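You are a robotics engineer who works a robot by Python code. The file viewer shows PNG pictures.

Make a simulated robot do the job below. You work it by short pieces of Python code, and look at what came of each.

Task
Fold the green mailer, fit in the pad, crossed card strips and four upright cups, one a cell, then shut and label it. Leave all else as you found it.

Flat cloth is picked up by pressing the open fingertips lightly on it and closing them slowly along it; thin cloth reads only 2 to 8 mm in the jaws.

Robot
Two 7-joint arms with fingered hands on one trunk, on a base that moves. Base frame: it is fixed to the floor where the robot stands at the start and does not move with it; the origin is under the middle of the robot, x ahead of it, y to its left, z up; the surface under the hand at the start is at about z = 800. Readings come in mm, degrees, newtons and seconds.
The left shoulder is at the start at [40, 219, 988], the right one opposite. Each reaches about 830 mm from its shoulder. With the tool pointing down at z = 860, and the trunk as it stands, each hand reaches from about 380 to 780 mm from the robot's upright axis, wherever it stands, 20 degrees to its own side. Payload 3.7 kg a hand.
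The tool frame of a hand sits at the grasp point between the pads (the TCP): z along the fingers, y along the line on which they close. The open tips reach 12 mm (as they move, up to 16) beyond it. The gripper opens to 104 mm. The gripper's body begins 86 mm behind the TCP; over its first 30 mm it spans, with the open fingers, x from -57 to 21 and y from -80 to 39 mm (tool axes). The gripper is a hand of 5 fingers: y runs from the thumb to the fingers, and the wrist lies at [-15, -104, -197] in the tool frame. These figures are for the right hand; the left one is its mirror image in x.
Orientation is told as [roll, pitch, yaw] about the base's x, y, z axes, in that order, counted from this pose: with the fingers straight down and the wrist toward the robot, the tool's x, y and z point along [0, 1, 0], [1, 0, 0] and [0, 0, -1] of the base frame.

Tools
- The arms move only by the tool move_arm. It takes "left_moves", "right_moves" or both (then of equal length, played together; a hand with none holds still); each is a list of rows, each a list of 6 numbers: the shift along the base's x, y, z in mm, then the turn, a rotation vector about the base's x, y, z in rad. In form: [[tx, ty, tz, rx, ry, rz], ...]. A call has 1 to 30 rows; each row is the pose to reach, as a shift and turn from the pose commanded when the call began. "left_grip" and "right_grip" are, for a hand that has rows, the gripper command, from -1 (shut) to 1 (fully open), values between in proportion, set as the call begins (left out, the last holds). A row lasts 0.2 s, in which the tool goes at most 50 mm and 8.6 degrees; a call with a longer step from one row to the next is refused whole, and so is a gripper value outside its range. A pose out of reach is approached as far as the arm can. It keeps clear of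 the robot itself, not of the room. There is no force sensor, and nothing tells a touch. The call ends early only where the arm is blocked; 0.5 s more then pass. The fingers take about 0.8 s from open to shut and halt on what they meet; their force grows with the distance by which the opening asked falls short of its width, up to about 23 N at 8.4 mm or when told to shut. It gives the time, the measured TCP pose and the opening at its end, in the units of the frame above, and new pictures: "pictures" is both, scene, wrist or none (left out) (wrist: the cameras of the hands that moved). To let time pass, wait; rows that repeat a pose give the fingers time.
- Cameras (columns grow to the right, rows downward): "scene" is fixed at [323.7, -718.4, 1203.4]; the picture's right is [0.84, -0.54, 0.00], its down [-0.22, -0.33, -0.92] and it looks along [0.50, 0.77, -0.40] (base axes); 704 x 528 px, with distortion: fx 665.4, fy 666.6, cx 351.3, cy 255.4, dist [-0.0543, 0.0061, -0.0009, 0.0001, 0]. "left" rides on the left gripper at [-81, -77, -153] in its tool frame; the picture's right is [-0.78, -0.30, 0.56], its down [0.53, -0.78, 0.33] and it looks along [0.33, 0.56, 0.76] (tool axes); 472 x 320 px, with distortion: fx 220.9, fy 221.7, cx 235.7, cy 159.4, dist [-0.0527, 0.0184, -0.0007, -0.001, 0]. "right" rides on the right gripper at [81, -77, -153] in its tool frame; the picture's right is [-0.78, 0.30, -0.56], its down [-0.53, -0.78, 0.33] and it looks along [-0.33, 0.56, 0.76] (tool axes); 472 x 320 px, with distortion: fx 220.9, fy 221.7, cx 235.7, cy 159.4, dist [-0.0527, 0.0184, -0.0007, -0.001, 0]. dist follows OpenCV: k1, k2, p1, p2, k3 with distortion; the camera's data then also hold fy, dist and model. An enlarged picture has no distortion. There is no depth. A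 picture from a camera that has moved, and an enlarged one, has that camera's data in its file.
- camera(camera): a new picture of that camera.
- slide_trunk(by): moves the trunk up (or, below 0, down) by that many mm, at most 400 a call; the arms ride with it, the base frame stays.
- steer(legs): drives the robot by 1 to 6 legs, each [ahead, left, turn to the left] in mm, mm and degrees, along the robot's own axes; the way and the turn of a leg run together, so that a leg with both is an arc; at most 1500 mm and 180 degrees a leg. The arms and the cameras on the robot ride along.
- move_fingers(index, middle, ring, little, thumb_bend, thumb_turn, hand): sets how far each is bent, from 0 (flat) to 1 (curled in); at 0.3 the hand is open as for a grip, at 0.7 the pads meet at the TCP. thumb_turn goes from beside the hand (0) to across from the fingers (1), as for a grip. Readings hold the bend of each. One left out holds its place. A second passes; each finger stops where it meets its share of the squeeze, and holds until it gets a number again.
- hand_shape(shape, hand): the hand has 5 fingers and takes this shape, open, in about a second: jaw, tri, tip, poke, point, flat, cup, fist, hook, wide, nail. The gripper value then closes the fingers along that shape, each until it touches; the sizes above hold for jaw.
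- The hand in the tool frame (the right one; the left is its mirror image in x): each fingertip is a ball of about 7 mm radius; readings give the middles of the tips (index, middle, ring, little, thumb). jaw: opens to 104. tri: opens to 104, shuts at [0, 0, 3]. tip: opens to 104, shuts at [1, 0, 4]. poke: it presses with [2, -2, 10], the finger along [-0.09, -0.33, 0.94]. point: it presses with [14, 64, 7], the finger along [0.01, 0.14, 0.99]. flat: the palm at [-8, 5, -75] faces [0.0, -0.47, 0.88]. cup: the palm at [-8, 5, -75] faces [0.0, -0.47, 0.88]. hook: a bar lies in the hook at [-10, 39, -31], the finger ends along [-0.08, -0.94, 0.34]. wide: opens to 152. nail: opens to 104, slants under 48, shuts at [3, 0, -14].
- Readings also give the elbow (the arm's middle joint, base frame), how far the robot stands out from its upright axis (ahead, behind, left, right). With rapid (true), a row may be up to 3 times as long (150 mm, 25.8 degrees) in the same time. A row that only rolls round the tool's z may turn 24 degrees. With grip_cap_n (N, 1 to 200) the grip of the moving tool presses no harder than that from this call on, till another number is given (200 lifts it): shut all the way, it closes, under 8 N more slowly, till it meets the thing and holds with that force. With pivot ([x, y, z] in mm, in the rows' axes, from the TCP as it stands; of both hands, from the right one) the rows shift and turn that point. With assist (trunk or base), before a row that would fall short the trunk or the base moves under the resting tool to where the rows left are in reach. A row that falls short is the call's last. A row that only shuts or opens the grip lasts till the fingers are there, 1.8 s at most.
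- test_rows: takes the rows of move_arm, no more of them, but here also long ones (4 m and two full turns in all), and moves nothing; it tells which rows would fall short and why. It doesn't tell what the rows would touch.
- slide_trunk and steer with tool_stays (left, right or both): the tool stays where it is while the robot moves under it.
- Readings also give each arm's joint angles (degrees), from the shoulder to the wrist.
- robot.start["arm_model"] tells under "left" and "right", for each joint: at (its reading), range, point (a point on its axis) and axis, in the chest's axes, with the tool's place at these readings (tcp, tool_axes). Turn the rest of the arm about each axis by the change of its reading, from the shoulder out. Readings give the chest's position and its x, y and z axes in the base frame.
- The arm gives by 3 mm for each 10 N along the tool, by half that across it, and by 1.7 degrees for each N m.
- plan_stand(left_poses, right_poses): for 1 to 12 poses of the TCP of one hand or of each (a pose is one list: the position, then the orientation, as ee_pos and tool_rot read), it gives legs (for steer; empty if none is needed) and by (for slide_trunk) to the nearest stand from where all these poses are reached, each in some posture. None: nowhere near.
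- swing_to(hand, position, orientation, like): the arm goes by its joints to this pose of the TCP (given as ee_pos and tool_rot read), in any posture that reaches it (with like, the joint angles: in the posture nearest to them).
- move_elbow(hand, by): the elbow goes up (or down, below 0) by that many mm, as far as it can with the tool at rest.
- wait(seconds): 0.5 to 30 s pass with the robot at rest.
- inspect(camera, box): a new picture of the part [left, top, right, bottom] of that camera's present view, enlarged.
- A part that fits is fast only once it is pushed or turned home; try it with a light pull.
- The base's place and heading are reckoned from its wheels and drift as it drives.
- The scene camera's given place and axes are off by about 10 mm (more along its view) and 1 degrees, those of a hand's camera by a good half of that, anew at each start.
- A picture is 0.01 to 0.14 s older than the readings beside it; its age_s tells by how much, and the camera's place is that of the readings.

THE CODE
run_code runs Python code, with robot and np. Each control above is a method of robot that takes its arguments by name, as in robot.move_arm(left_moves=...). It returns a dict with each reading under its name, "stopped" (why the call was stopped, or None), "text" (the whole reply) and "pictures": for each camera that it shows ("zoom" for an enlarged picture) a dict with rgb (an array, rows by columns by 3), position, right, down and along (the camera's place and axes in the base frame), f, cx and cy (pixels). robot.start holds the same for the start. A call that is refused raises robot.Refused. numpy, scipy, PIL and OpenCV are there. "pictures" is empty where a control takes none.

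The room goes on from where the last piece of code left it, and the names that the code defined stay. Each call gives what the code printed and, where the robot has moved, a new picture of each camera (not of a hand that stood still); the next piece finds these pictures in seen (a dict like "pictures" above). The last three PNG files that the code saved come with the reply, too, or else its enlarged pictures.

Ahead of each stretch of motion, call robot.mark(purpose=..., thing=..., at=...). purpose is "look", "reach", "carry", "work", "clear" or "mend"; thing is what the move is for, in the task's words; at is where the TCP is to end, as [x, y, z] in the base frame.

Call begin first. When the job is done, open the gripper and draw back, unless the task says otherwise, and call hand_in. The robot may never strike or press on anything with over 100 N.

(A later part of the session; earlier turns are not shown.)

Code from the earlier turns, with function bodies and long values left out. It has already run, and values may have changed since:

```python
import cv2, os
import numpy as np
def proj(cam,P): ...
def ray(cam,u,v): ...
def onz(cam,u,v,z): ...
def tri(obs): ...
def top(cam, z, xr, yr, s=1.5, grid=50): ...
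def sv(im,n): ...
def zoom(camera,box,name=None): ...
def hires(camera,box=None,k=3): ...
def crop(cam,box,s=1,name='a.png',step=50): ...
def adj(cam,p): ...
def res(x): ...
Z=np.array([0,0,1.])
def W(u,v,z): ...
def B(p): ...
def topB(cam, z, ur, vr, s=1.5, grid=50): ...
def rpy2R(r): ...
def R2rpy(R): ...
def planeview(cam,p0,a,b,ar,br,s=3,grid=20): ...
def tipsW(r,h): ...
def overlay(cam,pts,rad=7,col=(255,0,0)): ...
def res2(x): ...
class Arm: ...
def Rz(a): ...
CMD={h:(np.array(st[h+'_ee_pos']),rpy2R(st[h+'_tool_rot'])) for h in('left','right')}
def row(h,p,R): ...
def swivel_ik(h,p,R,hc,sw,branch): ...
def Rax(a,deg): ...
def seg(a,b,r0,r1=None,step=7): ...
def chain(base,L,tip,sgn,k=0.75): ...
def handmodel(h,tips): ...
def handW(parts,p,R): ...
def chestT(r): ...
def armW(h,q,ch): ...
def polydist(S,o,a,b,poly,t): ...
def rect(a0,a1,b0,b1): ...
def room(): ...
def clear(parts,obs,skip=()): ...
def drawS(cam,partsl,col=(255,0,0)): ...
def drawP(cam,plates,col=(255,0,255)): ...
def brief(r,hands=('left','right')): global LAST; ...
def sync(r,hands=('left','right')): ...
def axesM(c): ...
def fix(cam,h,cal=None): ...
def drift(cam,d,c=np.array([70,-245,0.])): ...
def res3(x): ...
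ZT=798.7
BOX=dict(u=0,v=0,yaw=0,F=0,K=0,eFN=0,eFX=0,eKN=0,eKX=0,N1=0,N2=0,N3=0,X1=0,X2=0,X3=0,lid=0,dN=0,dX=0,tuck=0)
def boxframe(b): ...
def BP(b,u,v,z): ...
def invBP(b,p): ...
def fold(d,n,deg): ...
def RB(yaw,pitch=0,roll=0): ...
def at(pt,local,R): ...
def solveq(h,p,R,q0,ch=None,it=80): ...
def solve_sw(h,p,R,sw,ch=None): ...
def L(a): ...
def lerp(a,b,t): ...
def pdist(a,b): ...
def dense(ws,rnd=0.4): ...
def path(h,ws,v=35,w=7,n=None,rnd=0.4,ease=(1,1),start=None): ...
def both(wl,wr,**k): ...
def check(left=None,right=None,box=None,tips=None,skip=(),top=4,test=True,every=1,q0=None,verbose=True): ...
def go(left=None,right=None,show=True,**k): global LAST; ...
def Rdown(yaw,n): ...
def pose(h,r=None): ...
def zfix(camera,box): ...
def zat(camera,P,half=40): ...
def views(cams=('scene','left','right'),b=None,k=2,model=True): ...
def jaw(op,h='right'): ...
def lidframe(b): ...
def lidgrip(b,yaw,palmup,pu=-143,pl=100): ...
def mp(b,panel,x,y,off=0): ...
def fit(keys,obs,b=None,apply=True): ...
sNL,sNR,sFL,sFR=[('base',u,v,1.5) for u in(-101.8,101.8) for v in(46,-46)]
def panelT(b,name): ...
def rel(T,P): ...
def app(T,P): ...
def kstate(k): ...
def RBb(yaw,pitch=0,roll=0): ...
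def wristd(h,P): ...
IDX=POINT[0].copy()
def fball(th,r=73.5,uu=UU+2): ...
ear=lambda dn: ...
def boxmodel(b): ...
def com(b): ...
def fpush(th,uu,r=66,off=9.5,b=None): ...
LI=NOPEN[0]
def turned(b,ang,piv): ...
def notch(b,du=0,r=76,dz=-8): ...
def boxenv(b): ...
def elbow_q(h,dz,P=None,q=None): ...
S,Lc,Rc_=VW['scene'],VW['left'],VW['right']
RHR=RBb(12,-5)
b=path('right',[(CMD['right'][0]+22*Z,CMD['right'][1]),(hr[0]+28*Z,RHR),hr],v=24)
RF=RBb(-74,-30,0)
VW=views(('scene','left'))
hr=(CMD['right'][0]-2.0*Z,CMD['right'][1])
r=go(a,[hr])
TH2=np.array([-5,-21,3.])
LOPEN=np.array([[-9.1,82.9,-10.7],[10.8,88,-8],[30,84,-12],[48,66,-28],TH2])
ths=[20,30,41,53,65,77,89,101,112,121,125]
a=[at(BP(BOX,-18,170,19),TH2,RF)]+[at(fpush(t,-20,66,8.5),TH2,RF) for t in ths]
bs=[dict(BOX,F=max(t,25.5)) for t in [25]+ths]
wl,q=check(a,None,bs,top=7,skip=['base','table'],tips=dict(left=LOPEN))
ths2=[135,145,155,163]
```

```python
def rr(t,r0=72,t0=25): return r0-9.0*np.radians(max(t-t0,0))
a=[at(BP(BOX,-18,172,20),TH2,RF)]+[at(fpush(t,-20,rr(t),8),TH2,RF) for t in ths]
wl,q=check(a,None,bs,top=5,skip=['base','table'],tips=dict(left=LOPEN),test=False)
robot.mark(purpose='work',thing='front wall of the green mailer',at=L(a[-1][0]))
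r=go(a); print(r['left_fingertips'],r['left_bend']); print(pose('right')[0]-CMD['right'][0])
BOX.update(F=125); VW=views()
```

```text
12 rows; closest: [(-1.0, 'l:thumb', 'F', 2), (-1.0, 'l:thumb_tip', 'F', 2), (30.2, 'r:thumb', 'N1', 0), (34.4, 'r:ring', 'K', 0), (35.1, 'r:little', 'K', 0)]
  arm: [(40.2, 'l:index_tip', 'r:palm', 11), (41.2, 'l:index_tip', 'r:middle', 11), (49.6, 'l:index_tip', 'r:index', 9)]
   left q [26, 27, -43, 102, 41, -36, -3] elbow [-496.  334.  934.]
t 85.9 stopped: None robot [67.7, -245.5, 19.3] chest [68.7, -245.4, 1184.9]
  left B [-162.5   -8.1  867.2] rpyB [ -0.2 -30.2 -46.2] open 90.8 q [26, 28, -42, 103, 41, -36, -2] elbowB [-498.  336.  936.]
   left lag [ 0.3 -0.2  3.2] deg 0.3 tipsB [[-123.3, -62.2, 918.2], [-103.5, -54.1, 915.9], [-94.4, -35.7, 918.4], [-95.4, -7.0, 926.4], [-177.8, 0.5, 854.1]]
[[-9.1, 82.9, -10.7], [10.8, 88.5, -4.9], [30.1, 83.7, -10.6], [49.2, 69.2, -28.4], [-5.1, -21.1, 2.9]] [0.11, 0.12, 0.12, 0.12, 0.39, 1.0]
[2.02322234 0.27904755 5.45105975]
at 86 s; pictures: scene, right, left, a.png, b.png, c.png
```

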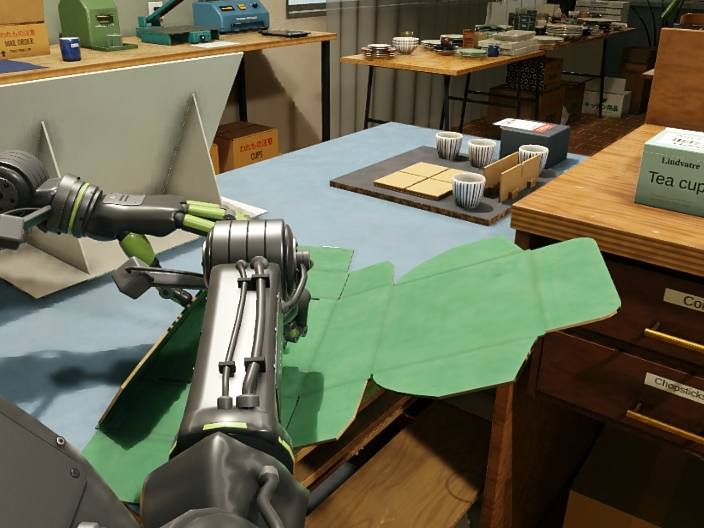

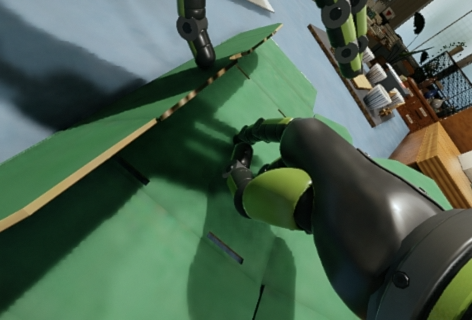

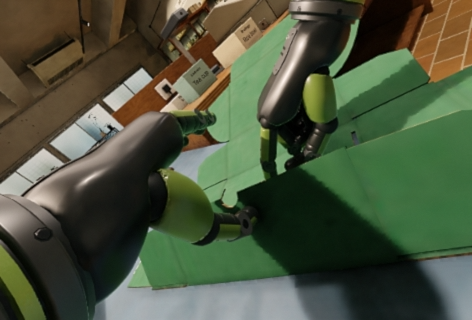

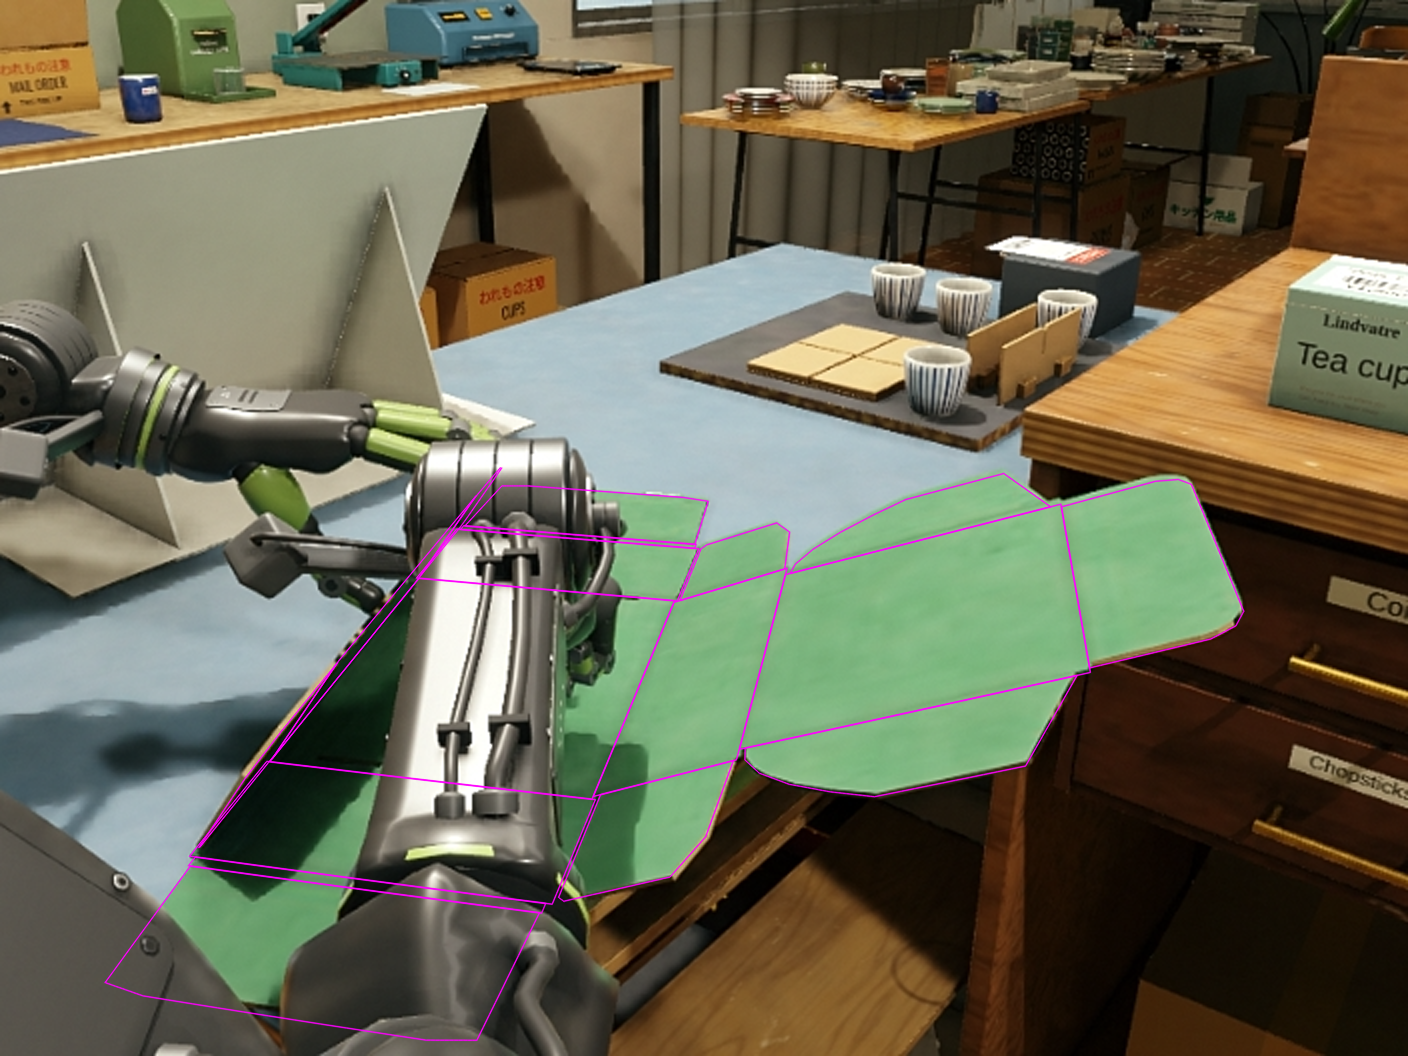

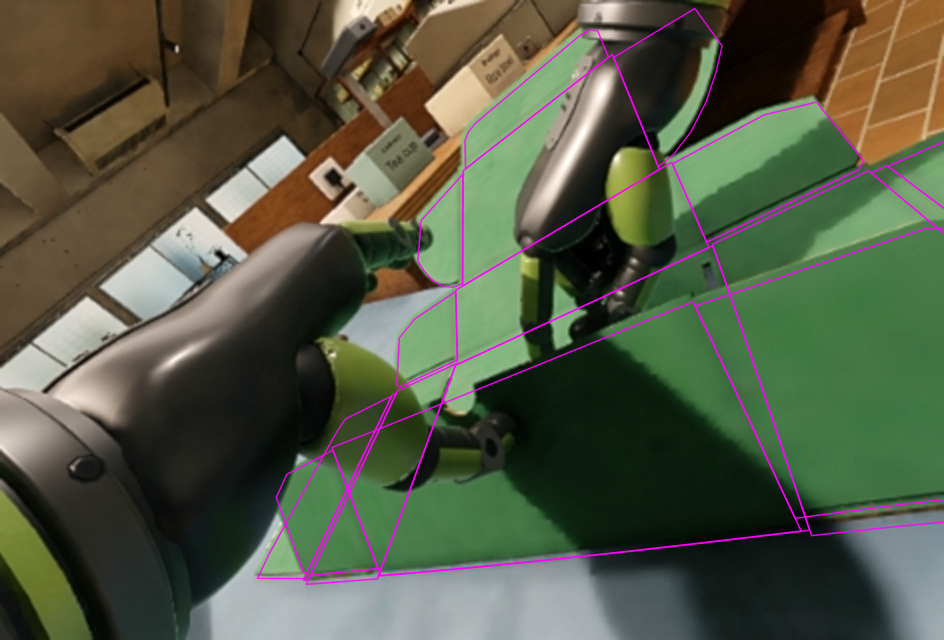

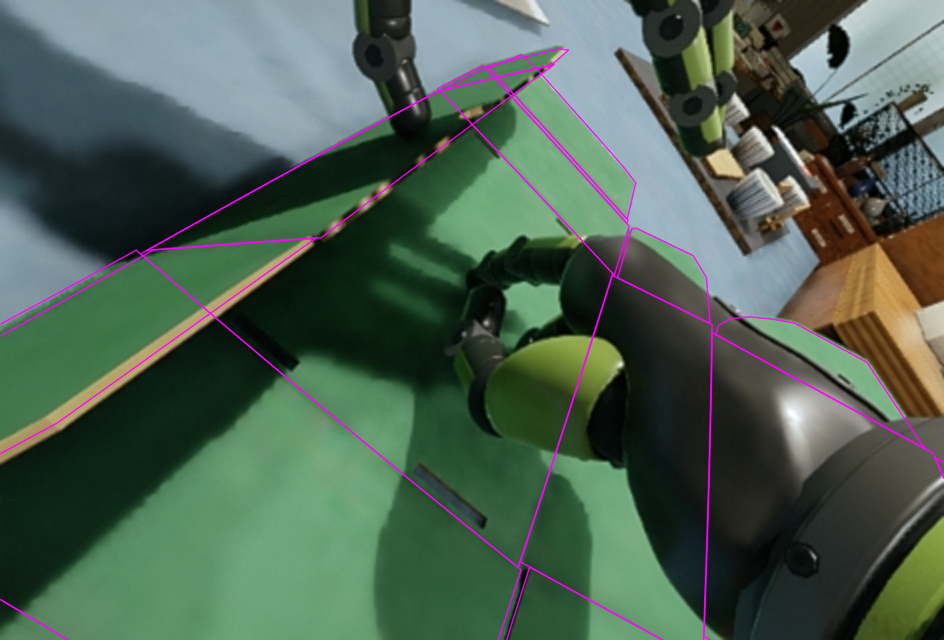

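```python
a=[at(fpush(t,-20,rr(t),9),TH2,RF) for t in (117,105,93,84,80)]
robot.mark(purpose='clear',thing='front wall of the green mailer',at=L(a[-1][0]))
r=go(a); print(r['left_fingertips'][4])
BOX.update(F=85); VW=views(('right','left'))
```

```text
t 87.4 stopped: None robot [67.7, -245.5, 19.3] chest [68.9, -245.2, 1184.9]
  left B [-181.3   32.4  874.7] rpyB [ -0.1 -30.4 -46.2] open 91.9 q [23, 36, -40, 109, 45, -34, -2] elbowB [-516.  374.  947.]
   left lag [ 2.6 -0.1  0.6] deg 0.5 tipsB [[-142.2, -21.6, 925.9], [-122.4, -13.4, 923.7], [-113.3, 5.0, 926.2], [-114.4, 33.7, 934.1], [-202.9, 37.4, 860.0]]
[-12.1, -23.4, 3.3]
at 88 s; pictures: scene, right, left, a.png, b.png
```

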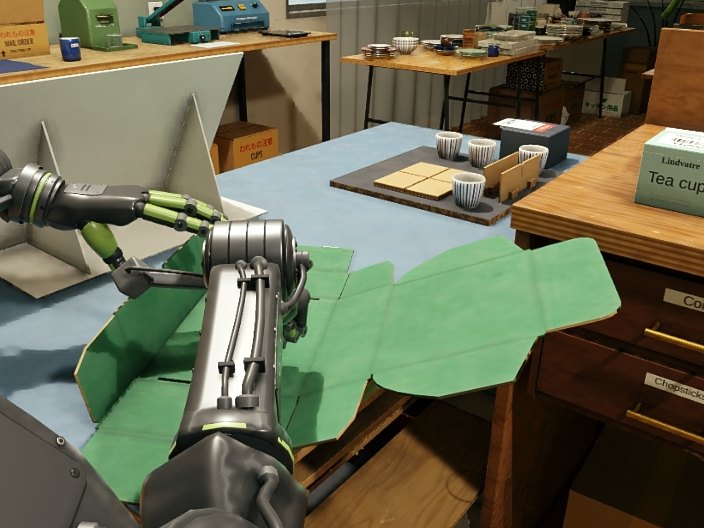

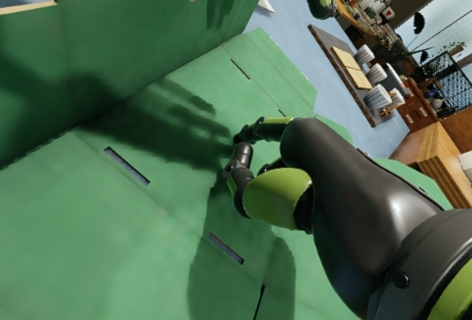

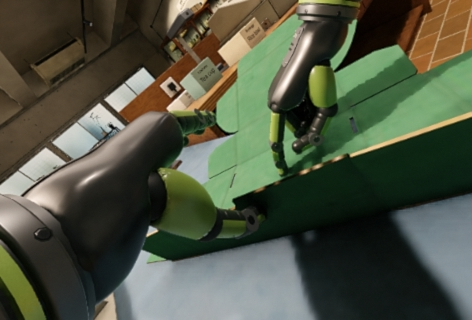

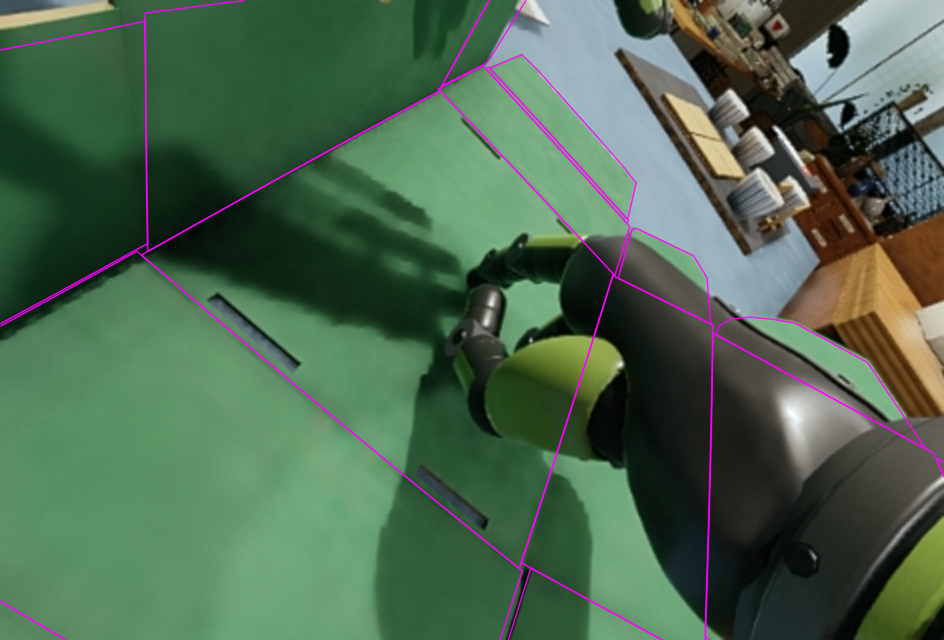

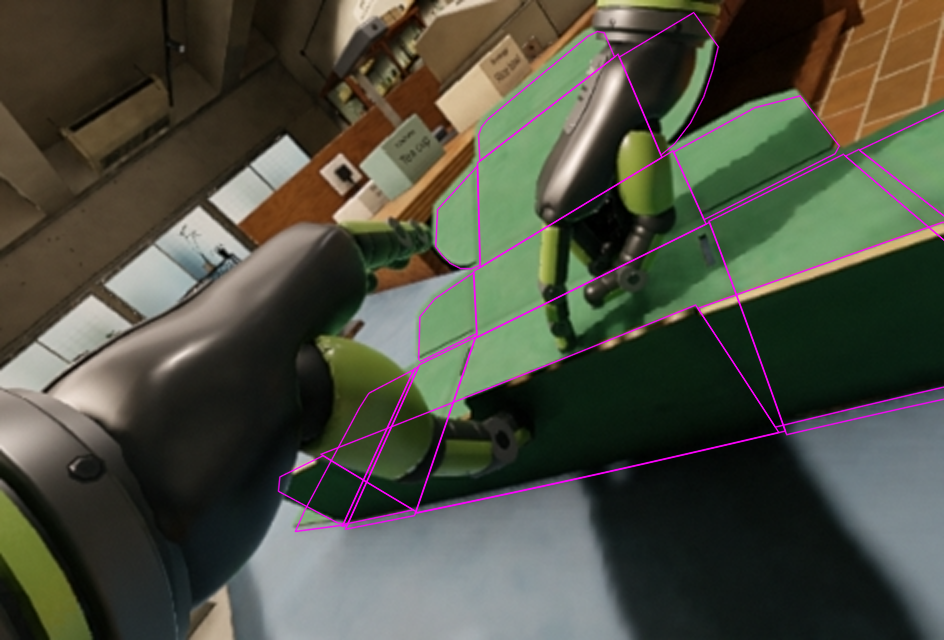

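```python
S=fix(seen['scene'],'scene'); Lc,Rc_=VW['left'],VW['right']
_=fit(['u','v','yaw','F'],[(Rc_,2,(254,332),sNL),(Rc_,2,(453,496),sNR),(Rc_,2,(481,137),sFL),(Lc,2,(706,249),sNR),(Lc,2,(697,309),('F',-105,78.1,0)),(Lc,2,(783,432),('F',-105,0,-1.5)),(S,1,(75,376),('eFN',81.7,60.3,0)),(S,1,(88,346),('eFN',58,72.7,0))])
print(rel(panelT(BOX,'F'),(tipsW(LAST,'left')[4],np.eye(3)))[0],LAST['left_bend'])
z=zat('left',tipsW(LAST,'left')[4],45); sv(cv2.resize(z['rgb'],None,fx=2,fy=2,interpolation=cv2.INTER_CUBIC).astype(float).__pow__(0.7).__mul__(255**0.3).astype(np.uint8),'a.png')
z=zat('scene',tipsW(LAST,'left')[4],70); sv(z['rgb'],'b.png')
```

```text
{'u': -132.3, 'v': -44.6, 'yaw': 27.8, 'F': 81.6} res mm [0.8 0.5 0.3 3.9 1.3 0.7 2.6 2.7]
[-24.14775753  61.99400755 -10.20694113] [0.11, 0.12, 0.12, 0.11, 0.37, 1.0]
at 88 s; pictures: a.png, b.png
```

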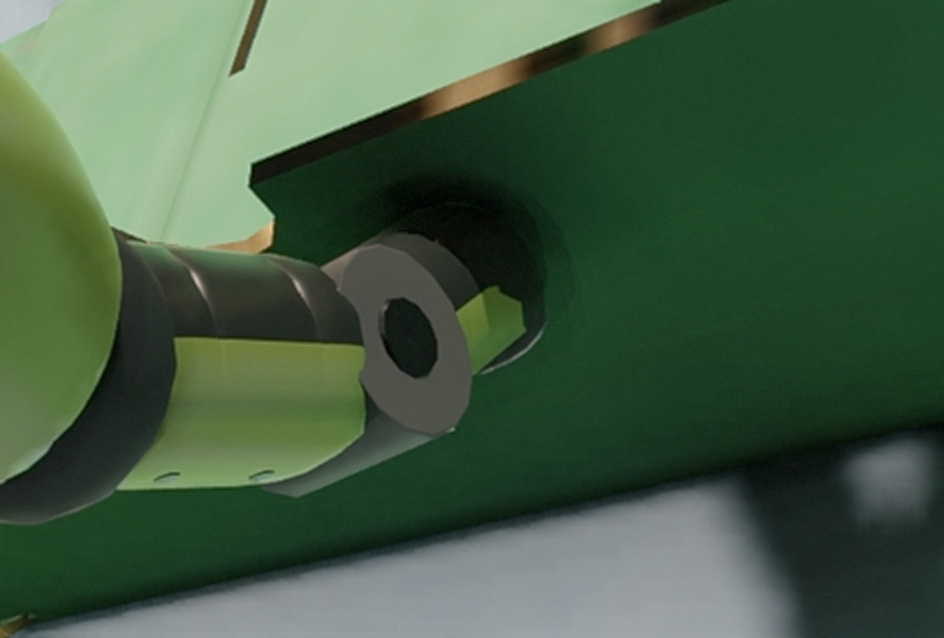

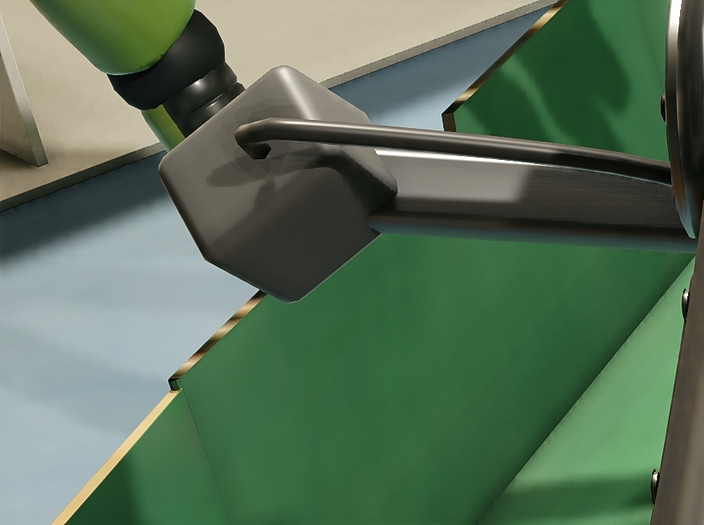

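```python
print(BOX)
c=views(['scene','left','right'],BOX)
print(CMD); brief(LAST) if False else None
```

```text
{'u': -132.25523970890646, 'v': -44.55077243051529, 'yaw': 27.83444812762453, 'F': 81.57858985898969, 'K': 23.241214969229908, 'eFN': 0, 'eFX': 0, 'eKN': 0, 'eKX': 0, 'N1': 0, 'N2': 0, 'N3': 0, 'X1': 0, 'X2': 0, 'X3': 0, 'lid': -2.5679749887911743, 'dN': 3.804439129951413, 'dX': 0, 'tuck': 0.9383951072645352, 'tilt': 0}
{'left': (array([517.00132655, -32.70772984, 874.13327262]), array([[ 0.45503424,  0.77117305,  0.44523697],
       [ 0.89047394, -0.39407121, -0.22751712],
       [ 0.        ,  0.5       , -0.8660254 ]])), 'right': (array([ 570.97677766, -160.47904755,  794.74894025]), array([[-0.85656321,  0.51407843,  0.04497603],
       [ 0.51604212,  0.85330372,  0.0746544 ],
       [ 0.        ,  0.08715574, -0.9961947 ]]))}
at 88 s; pictures: a.png, b.png, c.png
```

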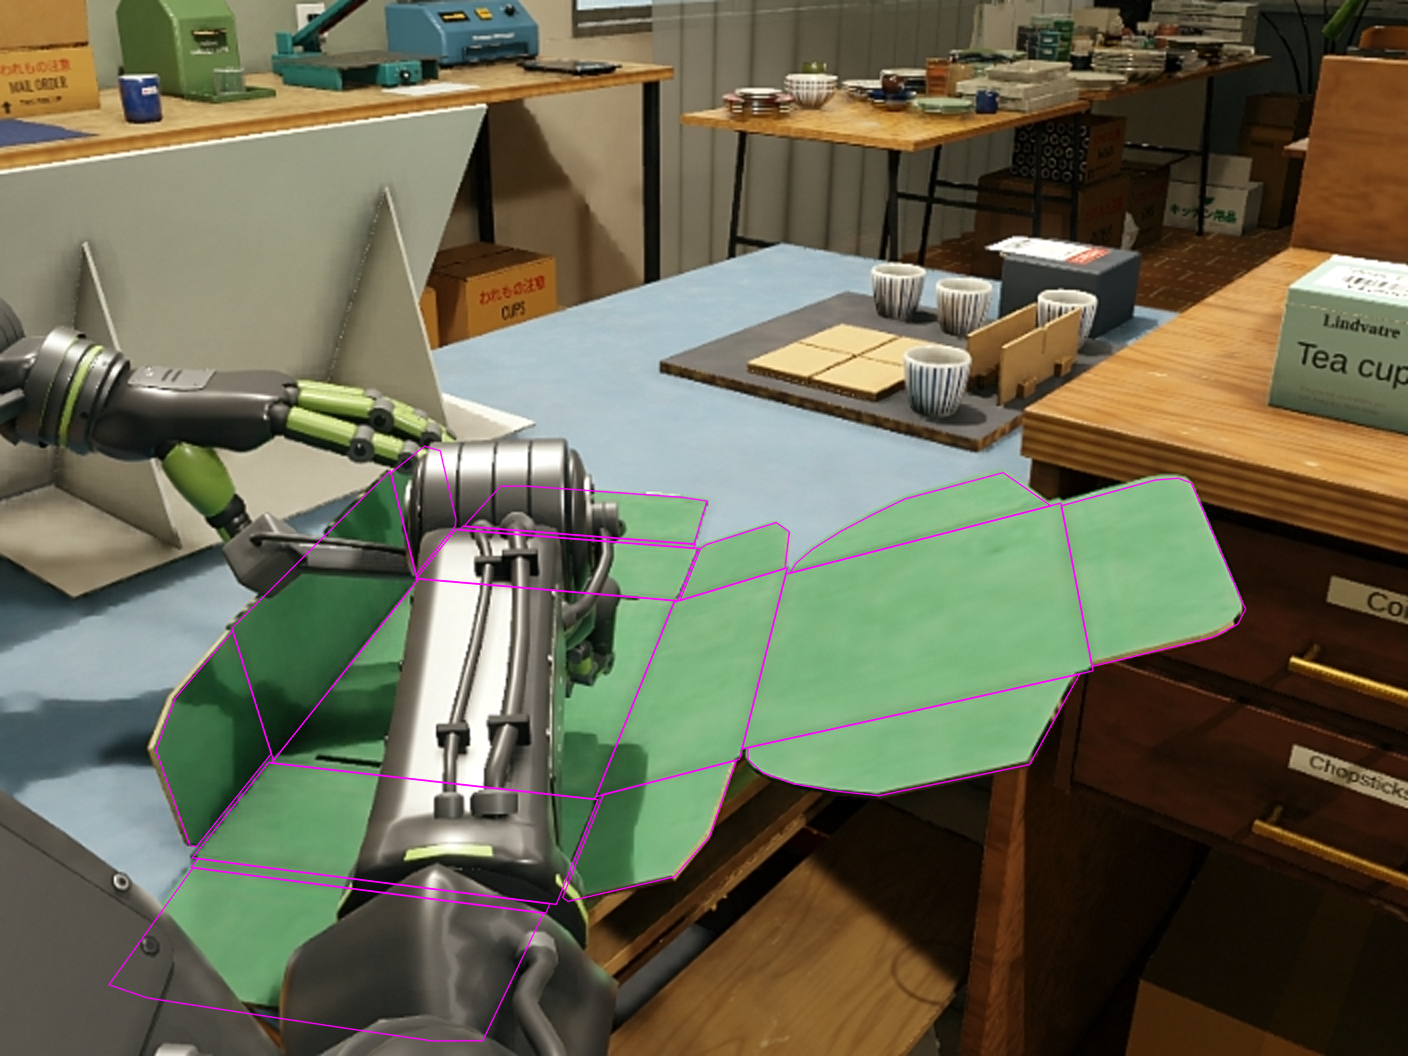

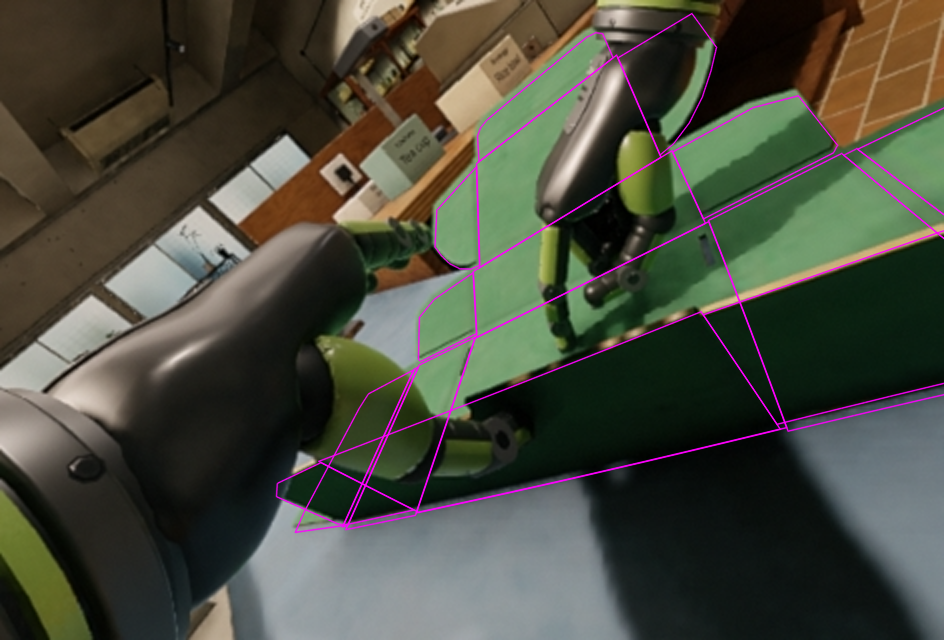

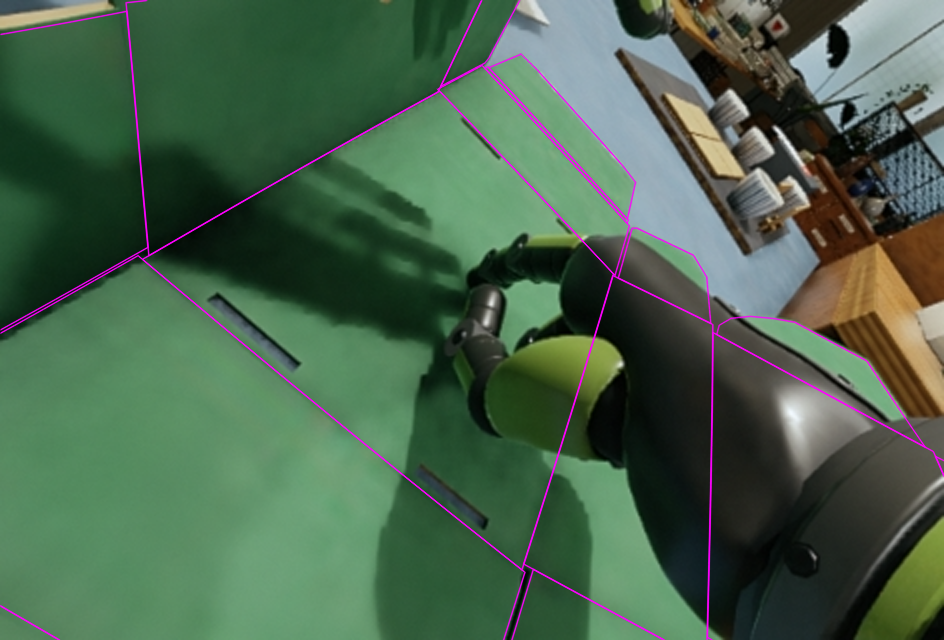

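```python
RF=CMD['left'][1]
ws=[at(fpush(t,-20,rr(t)+2,9.5),TH2,RF) for t in (68,56,46)]
P=path('left',ws,v=14)
print(len(P)); check(left=P,box=dict(BOX,F=60),skip=('thumb_tip',))
robot.mark(purpose='work',thing='front wall of the green mailer',at=P[-1][0].tolist())
r=go(left=P)
VW=views(['scene','left','right'],dict(BOX,F=62))
```

```text
5
5 rows; closest: [(-8.7, 'l:thumb', 'F', 0), (38.9, 'l:thumb', 'table', 4), (48.4, 'l:little_tip', 'F', 4), (49.0, 'l:ring', 'F', 4)]
  arm: [(65.5, 'l:index_tip', 'r:palm', 0), (66.7, 'l:index_tip', 'r:index', 0), (80.9, 'l:wrist', 'stand', 1)]
   left q [20, 42, -40, 111, 50, -29, -5] elbow [-541.  404.  961.]
   ['every row is in reach']
t 89.2 stopped: None robot [67.7, -245.5, 19.3] chest [68.9, -245.3, 1184.9]
  left B [-199.1   62.5  857.6] rpyB [ -0.1 -30.3 -46.1] open 90.7 q [19, 42, -40, 111, 49, -28, -5] elbowB [-541.  405.  960.]
   left lag [ 2.1 -0.8  0. ] deg 0.4 tipsB [[-159.8, 8.5, 908.7], [-140.1, 16.7, 906.5], [-131.0, 35.1, 908.9], [-132.1, 63.8, 917.0], [-225.1, 60.2, 844.6]]
at 89 s; pictures: scene, right, left, a.png, b.png, c.png
```

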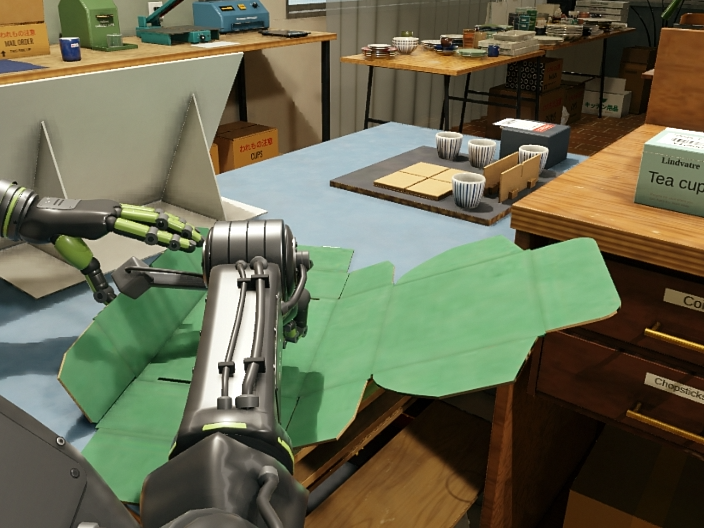

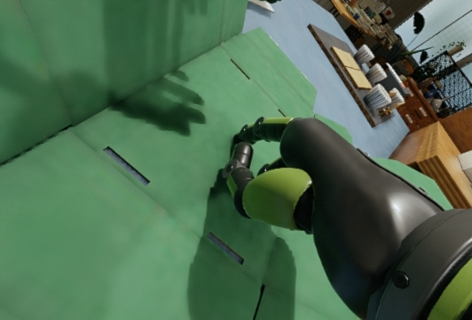

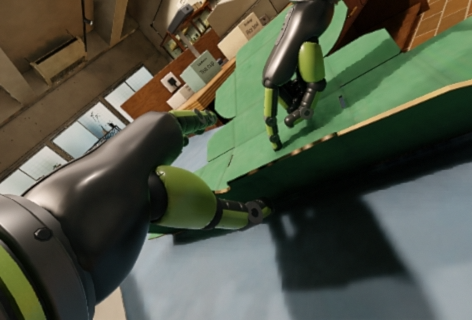

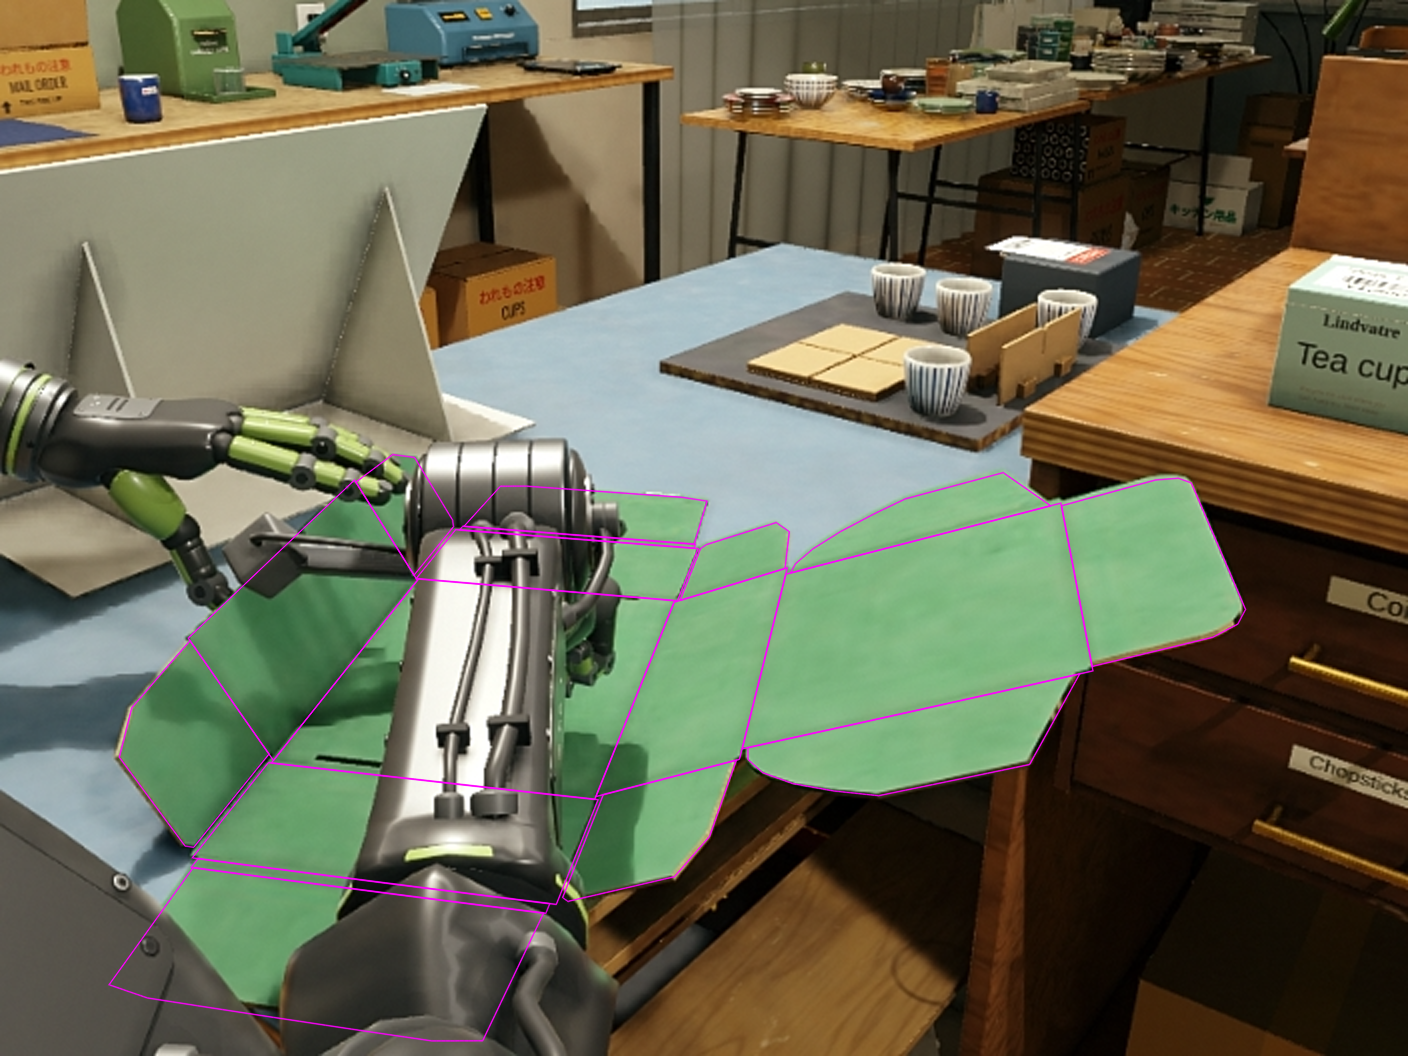

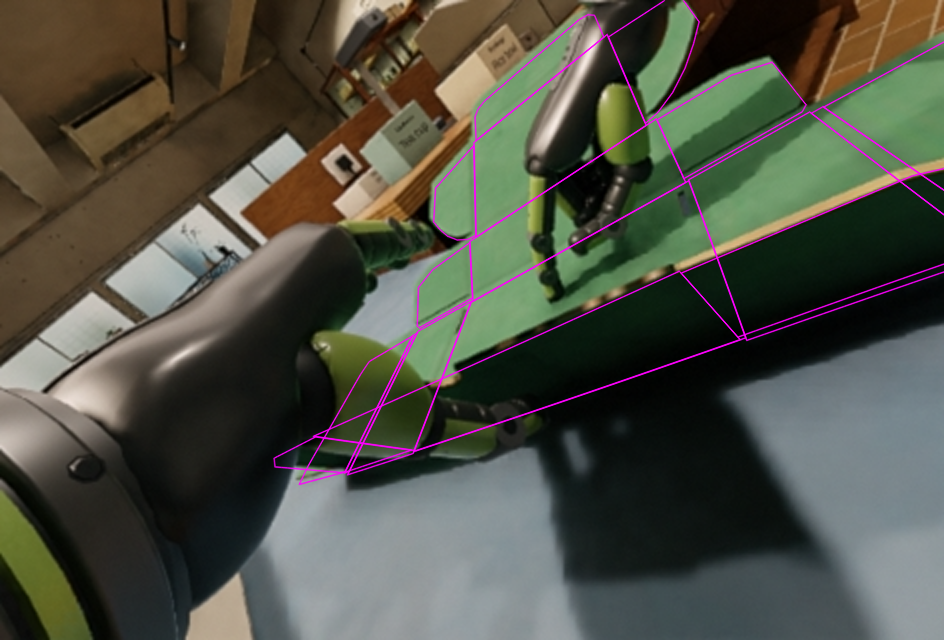

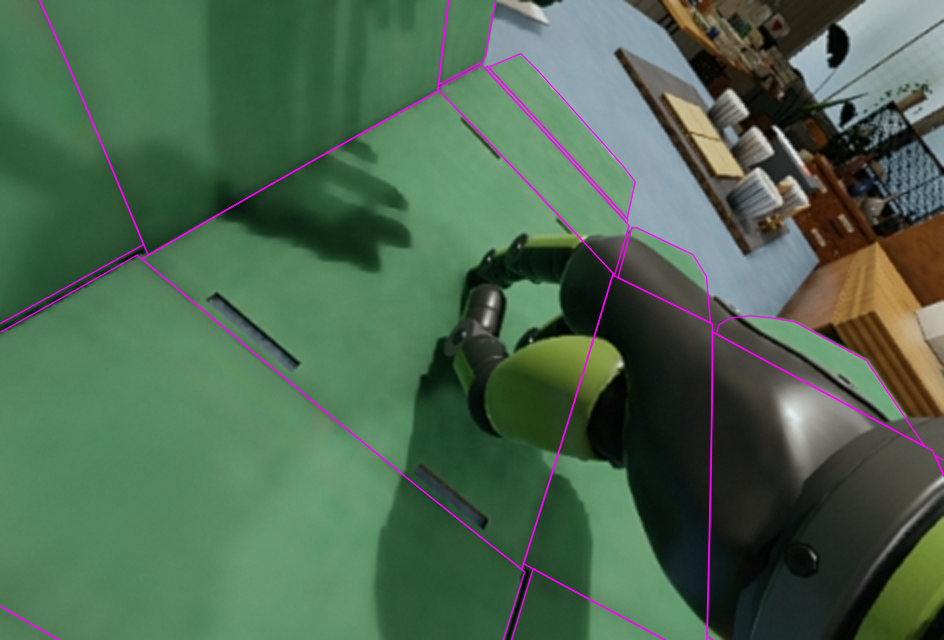

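```python
BOX['F']=62.0
ts=[58,70,85,100,115,130,142,152,160,167,173,177]
Ps=[at(fpush(t,-20,rr(t),8),TH2,RF) for t in ts]
for t,P in zip(ts,Ps):
    print(t,end=' '); check(left=[P],box=dict(BOX,F=max(t,62)),skip=(('l:thumb_tip','F'),('r:index_tip','base'),('r:index_tip','table'),('r:index','base'),('r:index','table')),test=False,top=5)
```

```text
58 1 rows; closest: [(-0.3, 'l:thumb_tip', 'F', 0), (2.2, 'l:thumb', 'F', 0), (46.6, 'l:thumb_tip', 'table', 0), (48.7, 'l:thumb', 'table', 0), (56.0, 'l:thumb_tip', 'base', 0)]
  arm: [(71.4, 'l:index_tip', 'r:palm', 0), (72.6, 'l:index_tip', 'r:index', 0)]
   left q [21, 40, -40, 110, 48, -31, -4] elbow [-532.  393.  956.]
70 1 rows; closest: [(-5.2, 'l:thumb_tip', 'F', 0), (-2.1, 'l:thumb', 'F', 0), (52.4, 'l:thumb_tip', 'table', 0), (54.5, 'l:thumb', 'table', 0), (54.8, 'l:thumb_tip', 'base', 0)]
  arm: [(66.3, 'l:index_tip', 'r:palm', 0), (67.4, 'l:index_tip', 'r:index', 0)]
   left q [22, 37, -40, 110, 46, -34, -3] elbow [-524.  383.  951.]
85 1 rows; closest: [(-5.4, 'l:thumb_tip', 'F', 0), (-1.4, 'l:thumb', 'F', 0), (53.5, 'l:thumb_tip', 'base', 0), (55.8, 'l:thumb_tip', 'table', 0), (56.4, 'l:thumb', 'base', 0)]
  arm: [(59.7, 'l:index_tip', 'r:palm', 0), (60.8, 'l:index_tip', 'r:index', 0)]
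   left q [24, 34, -41, 109, 44, -35, -2] elbow [-514.  368.  946.]
100 1 rows; closest: [(-5.3, 'l:thumb_tip', 'F', 0), (-0.7, 'l:thumb', 'F', 0), (51.8, 'l:thumb_tip', 'base', 0), (53.1, 'l:index_tip', 'r:palm', 0), (54.0, 'l:thumb', 'base', 0)]
  arm: [(53.1, 'l:index_tip', 'r:palm', 0), (54.2, 'l:index_tip', 'r:index', 0)]
   left q [25, 31, -41, 107, 43, -36, -2] elbow [-506.  354.  940.]
115 1 rows; closest: [(-4.9, 'l:thumb_tip', 'F', 0), (-0.1, 'l:thumb', 'F', 0), (45.9, 'l:index_tip', 'r:palm', 0), (47.0, 'l:index_tip', 'r:middle', 0), (47.0, 'l:thumb_tip', 'base', 0)]
  arm: [(45.9, 'l:index_tip', 'r:palm', 0), (47.0, 'l:index_tip', 'r:middle', 0)]
   left q [26, 29, -42, 104, 42, -36, -3] elbow [-499.  341.  936.]
130 1 rows; closest: [(-4.3, 'l:thumb_tip', 'F', 0), (0.5, 'l:thumb', 'F', 0), (36.4, 'l:index_tip', 'r:palm', 0), (37.4, 'l:index_tip', 'r:middle', 0), (38.8, 'l:thumb_tip', 'base', 0)]
  arm: [(36.4, 'l:index_tip', 'r:palm', 0), (37.4, 'l:index_tip', 'r:middle', 0)]
   left q [26, 27, -43, 101, 41, -35, -3] elbow [-495.  330.  933.]
142 1 rows; closest: [(-3.6, 'l:thumb_tip', 'F', 0), (0.8, 'l:thumb', 'F', 0), (29.7, 'l:index_tip', 'r:palm', 0), (30.5, 'l:index_tip', 'r:middle', 0), (30.5, 'l:thumb_tip', 'base', 0)]
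  arm: [(29.7, 'l:index_tip', 'r:palm', 0), (30.5, 'l:index_tip', 'r:middle', 0)]
   left q [27, 25, -43, 99, 40, -34, -4] elbow [-493.  323.  930.]
152 1 rows; closest: [(-2.9, 'l:thumb_tip', 'F', 0), (1.1, 'l:thumb', 'F', 0), (22.6, 'l:thumb_tip', 'base', 0), (24.8, 'l:thumb', 'base', 0), (25.1, 'l:index_tip', 'r:palm', 0)]
  arm: [(25.1, 'l:index_tip', 'r:palm', 0), (25.8, 'l:index', 'r:palm', 0)]
   left q [27, 24, -44, 97, 40, -33, -4] elbow [-492.  318.  929.]
160 1 rows; closest: [(-2.4, 'l:thumb_tip', 'F', 0), (1.2, 'l:thumb', 'F', 0), (16.0, 'l:thumb_tip', 'base', 0), (18.2, 'l:thumb', 'base', 0), (19.0, 'l:thumb_tip', 'table', 0)]
  arm: [(22.2, 'l:index', 'r:palm', 0), (22.3, 'l:index_tip', 'r:palm', 0)]
   left q [27, 24, -44, 96, 40, -32, -5] elbow [-492.  315.  927.]
167 1 rows; closest: [(-1.8, 'l:thumb_tip', 'F', 0), (1.2, 'l:thumb', 'F', 0), (10.1, 'l:thumb_tip', 'base', 0), (12.2, 'l:thumb', 'base', 0), (13.1, 'l:thumb_tip', 'table', 0)]
  arm: [(19.8, 'l:index', 'r:palm', 0), (20.4, 'l:index', 'r:middle', 0)]
   left q [26, 23, -45, 95, 40, -31, -6] elbow [-492.  313.  926.]
173 1 rows; closest: [(-1.4, 'l:thumb_tip', 'F', 0), (1.3, 'l:thumb', 'F', 0), (5.0, 'l:thumb_tip', 'base', 0), (7.1, 'l:thumb', 'base', 0), (8.0, 'l:thumb_tip', 'table', 0)]
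  arm: [(17.8, 'l:index', 'r:palm', 0), (18.4, 'l:index', 'r:middle', 0)]
   left q [26, 23, -45, 94, 40, -30, -6] elbow [-493.  312.  926.]
177 1 rows; closest: [(-1.1, 'l:thumb_tip', 'F', 0), (1.3, 'l:thumb', 'F', 0), (1.7, 'l:thumb_tip', 'base', 0), (3.8, 'l:thumb', 'base', 0), (4.7, 'l:thumb_tip', 'table', 0)]
  arm: [(16.8, 'l:index', 'r:palm', 0), (17.4, 'l:index', 'r:middle', 0)]
   left q [26, 23, -45, 94, 41, -30, -6] elbow [-493.  311.  925.]
at 89 s; pictures: none, as the robot has not moved
```

```python
TH3=np.array([-12.1,-23.4,3.3])
ws=[at(fpush(t,-24,rr(t),8.8),TH3,RF) for t in (60,75,90,105,120,135,150)]
P=path('left',ws,v=17)
print(len(P))
robot.mark(purpose='work',thing='front wall of the green mailer',at=P[-1][0].tolist())
r=go(left=P); print(r['left_bend'],r['left_fingertips'][4])
VW=views(['scene','left','right'],dict(BOX,F=150))
```

```text
8
t 91.1 stopped: None robot [67.6, -245.4, 19.3] chest [66.2, -244.0, 1185.2]
  left B [-153.9  -19.1  858.4] rpyB [ -0.3 -30.1 -46.2] open 94.9 q [28, 25, -44, 99, 40, -35, -3] elbowB [-485.  323.  936.]
   left lag [-0.8  1.7  9.8] deg 0.3 tipsB [[-114.6, -73.3, 909.3], [-94.8, -65.2, 907.0], [-85.7, -46.8, 909.4], [-86.6, -18.0, 917.5], [-181.2, -17.6, 843.6]]
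[0.11, 0.12, 0.12, 0.11, 0.33, 1.0] [-18.7, -24.7, 2.9]
at 91 s; pictures: scene, right, left, a.png, b.png, c.png
```

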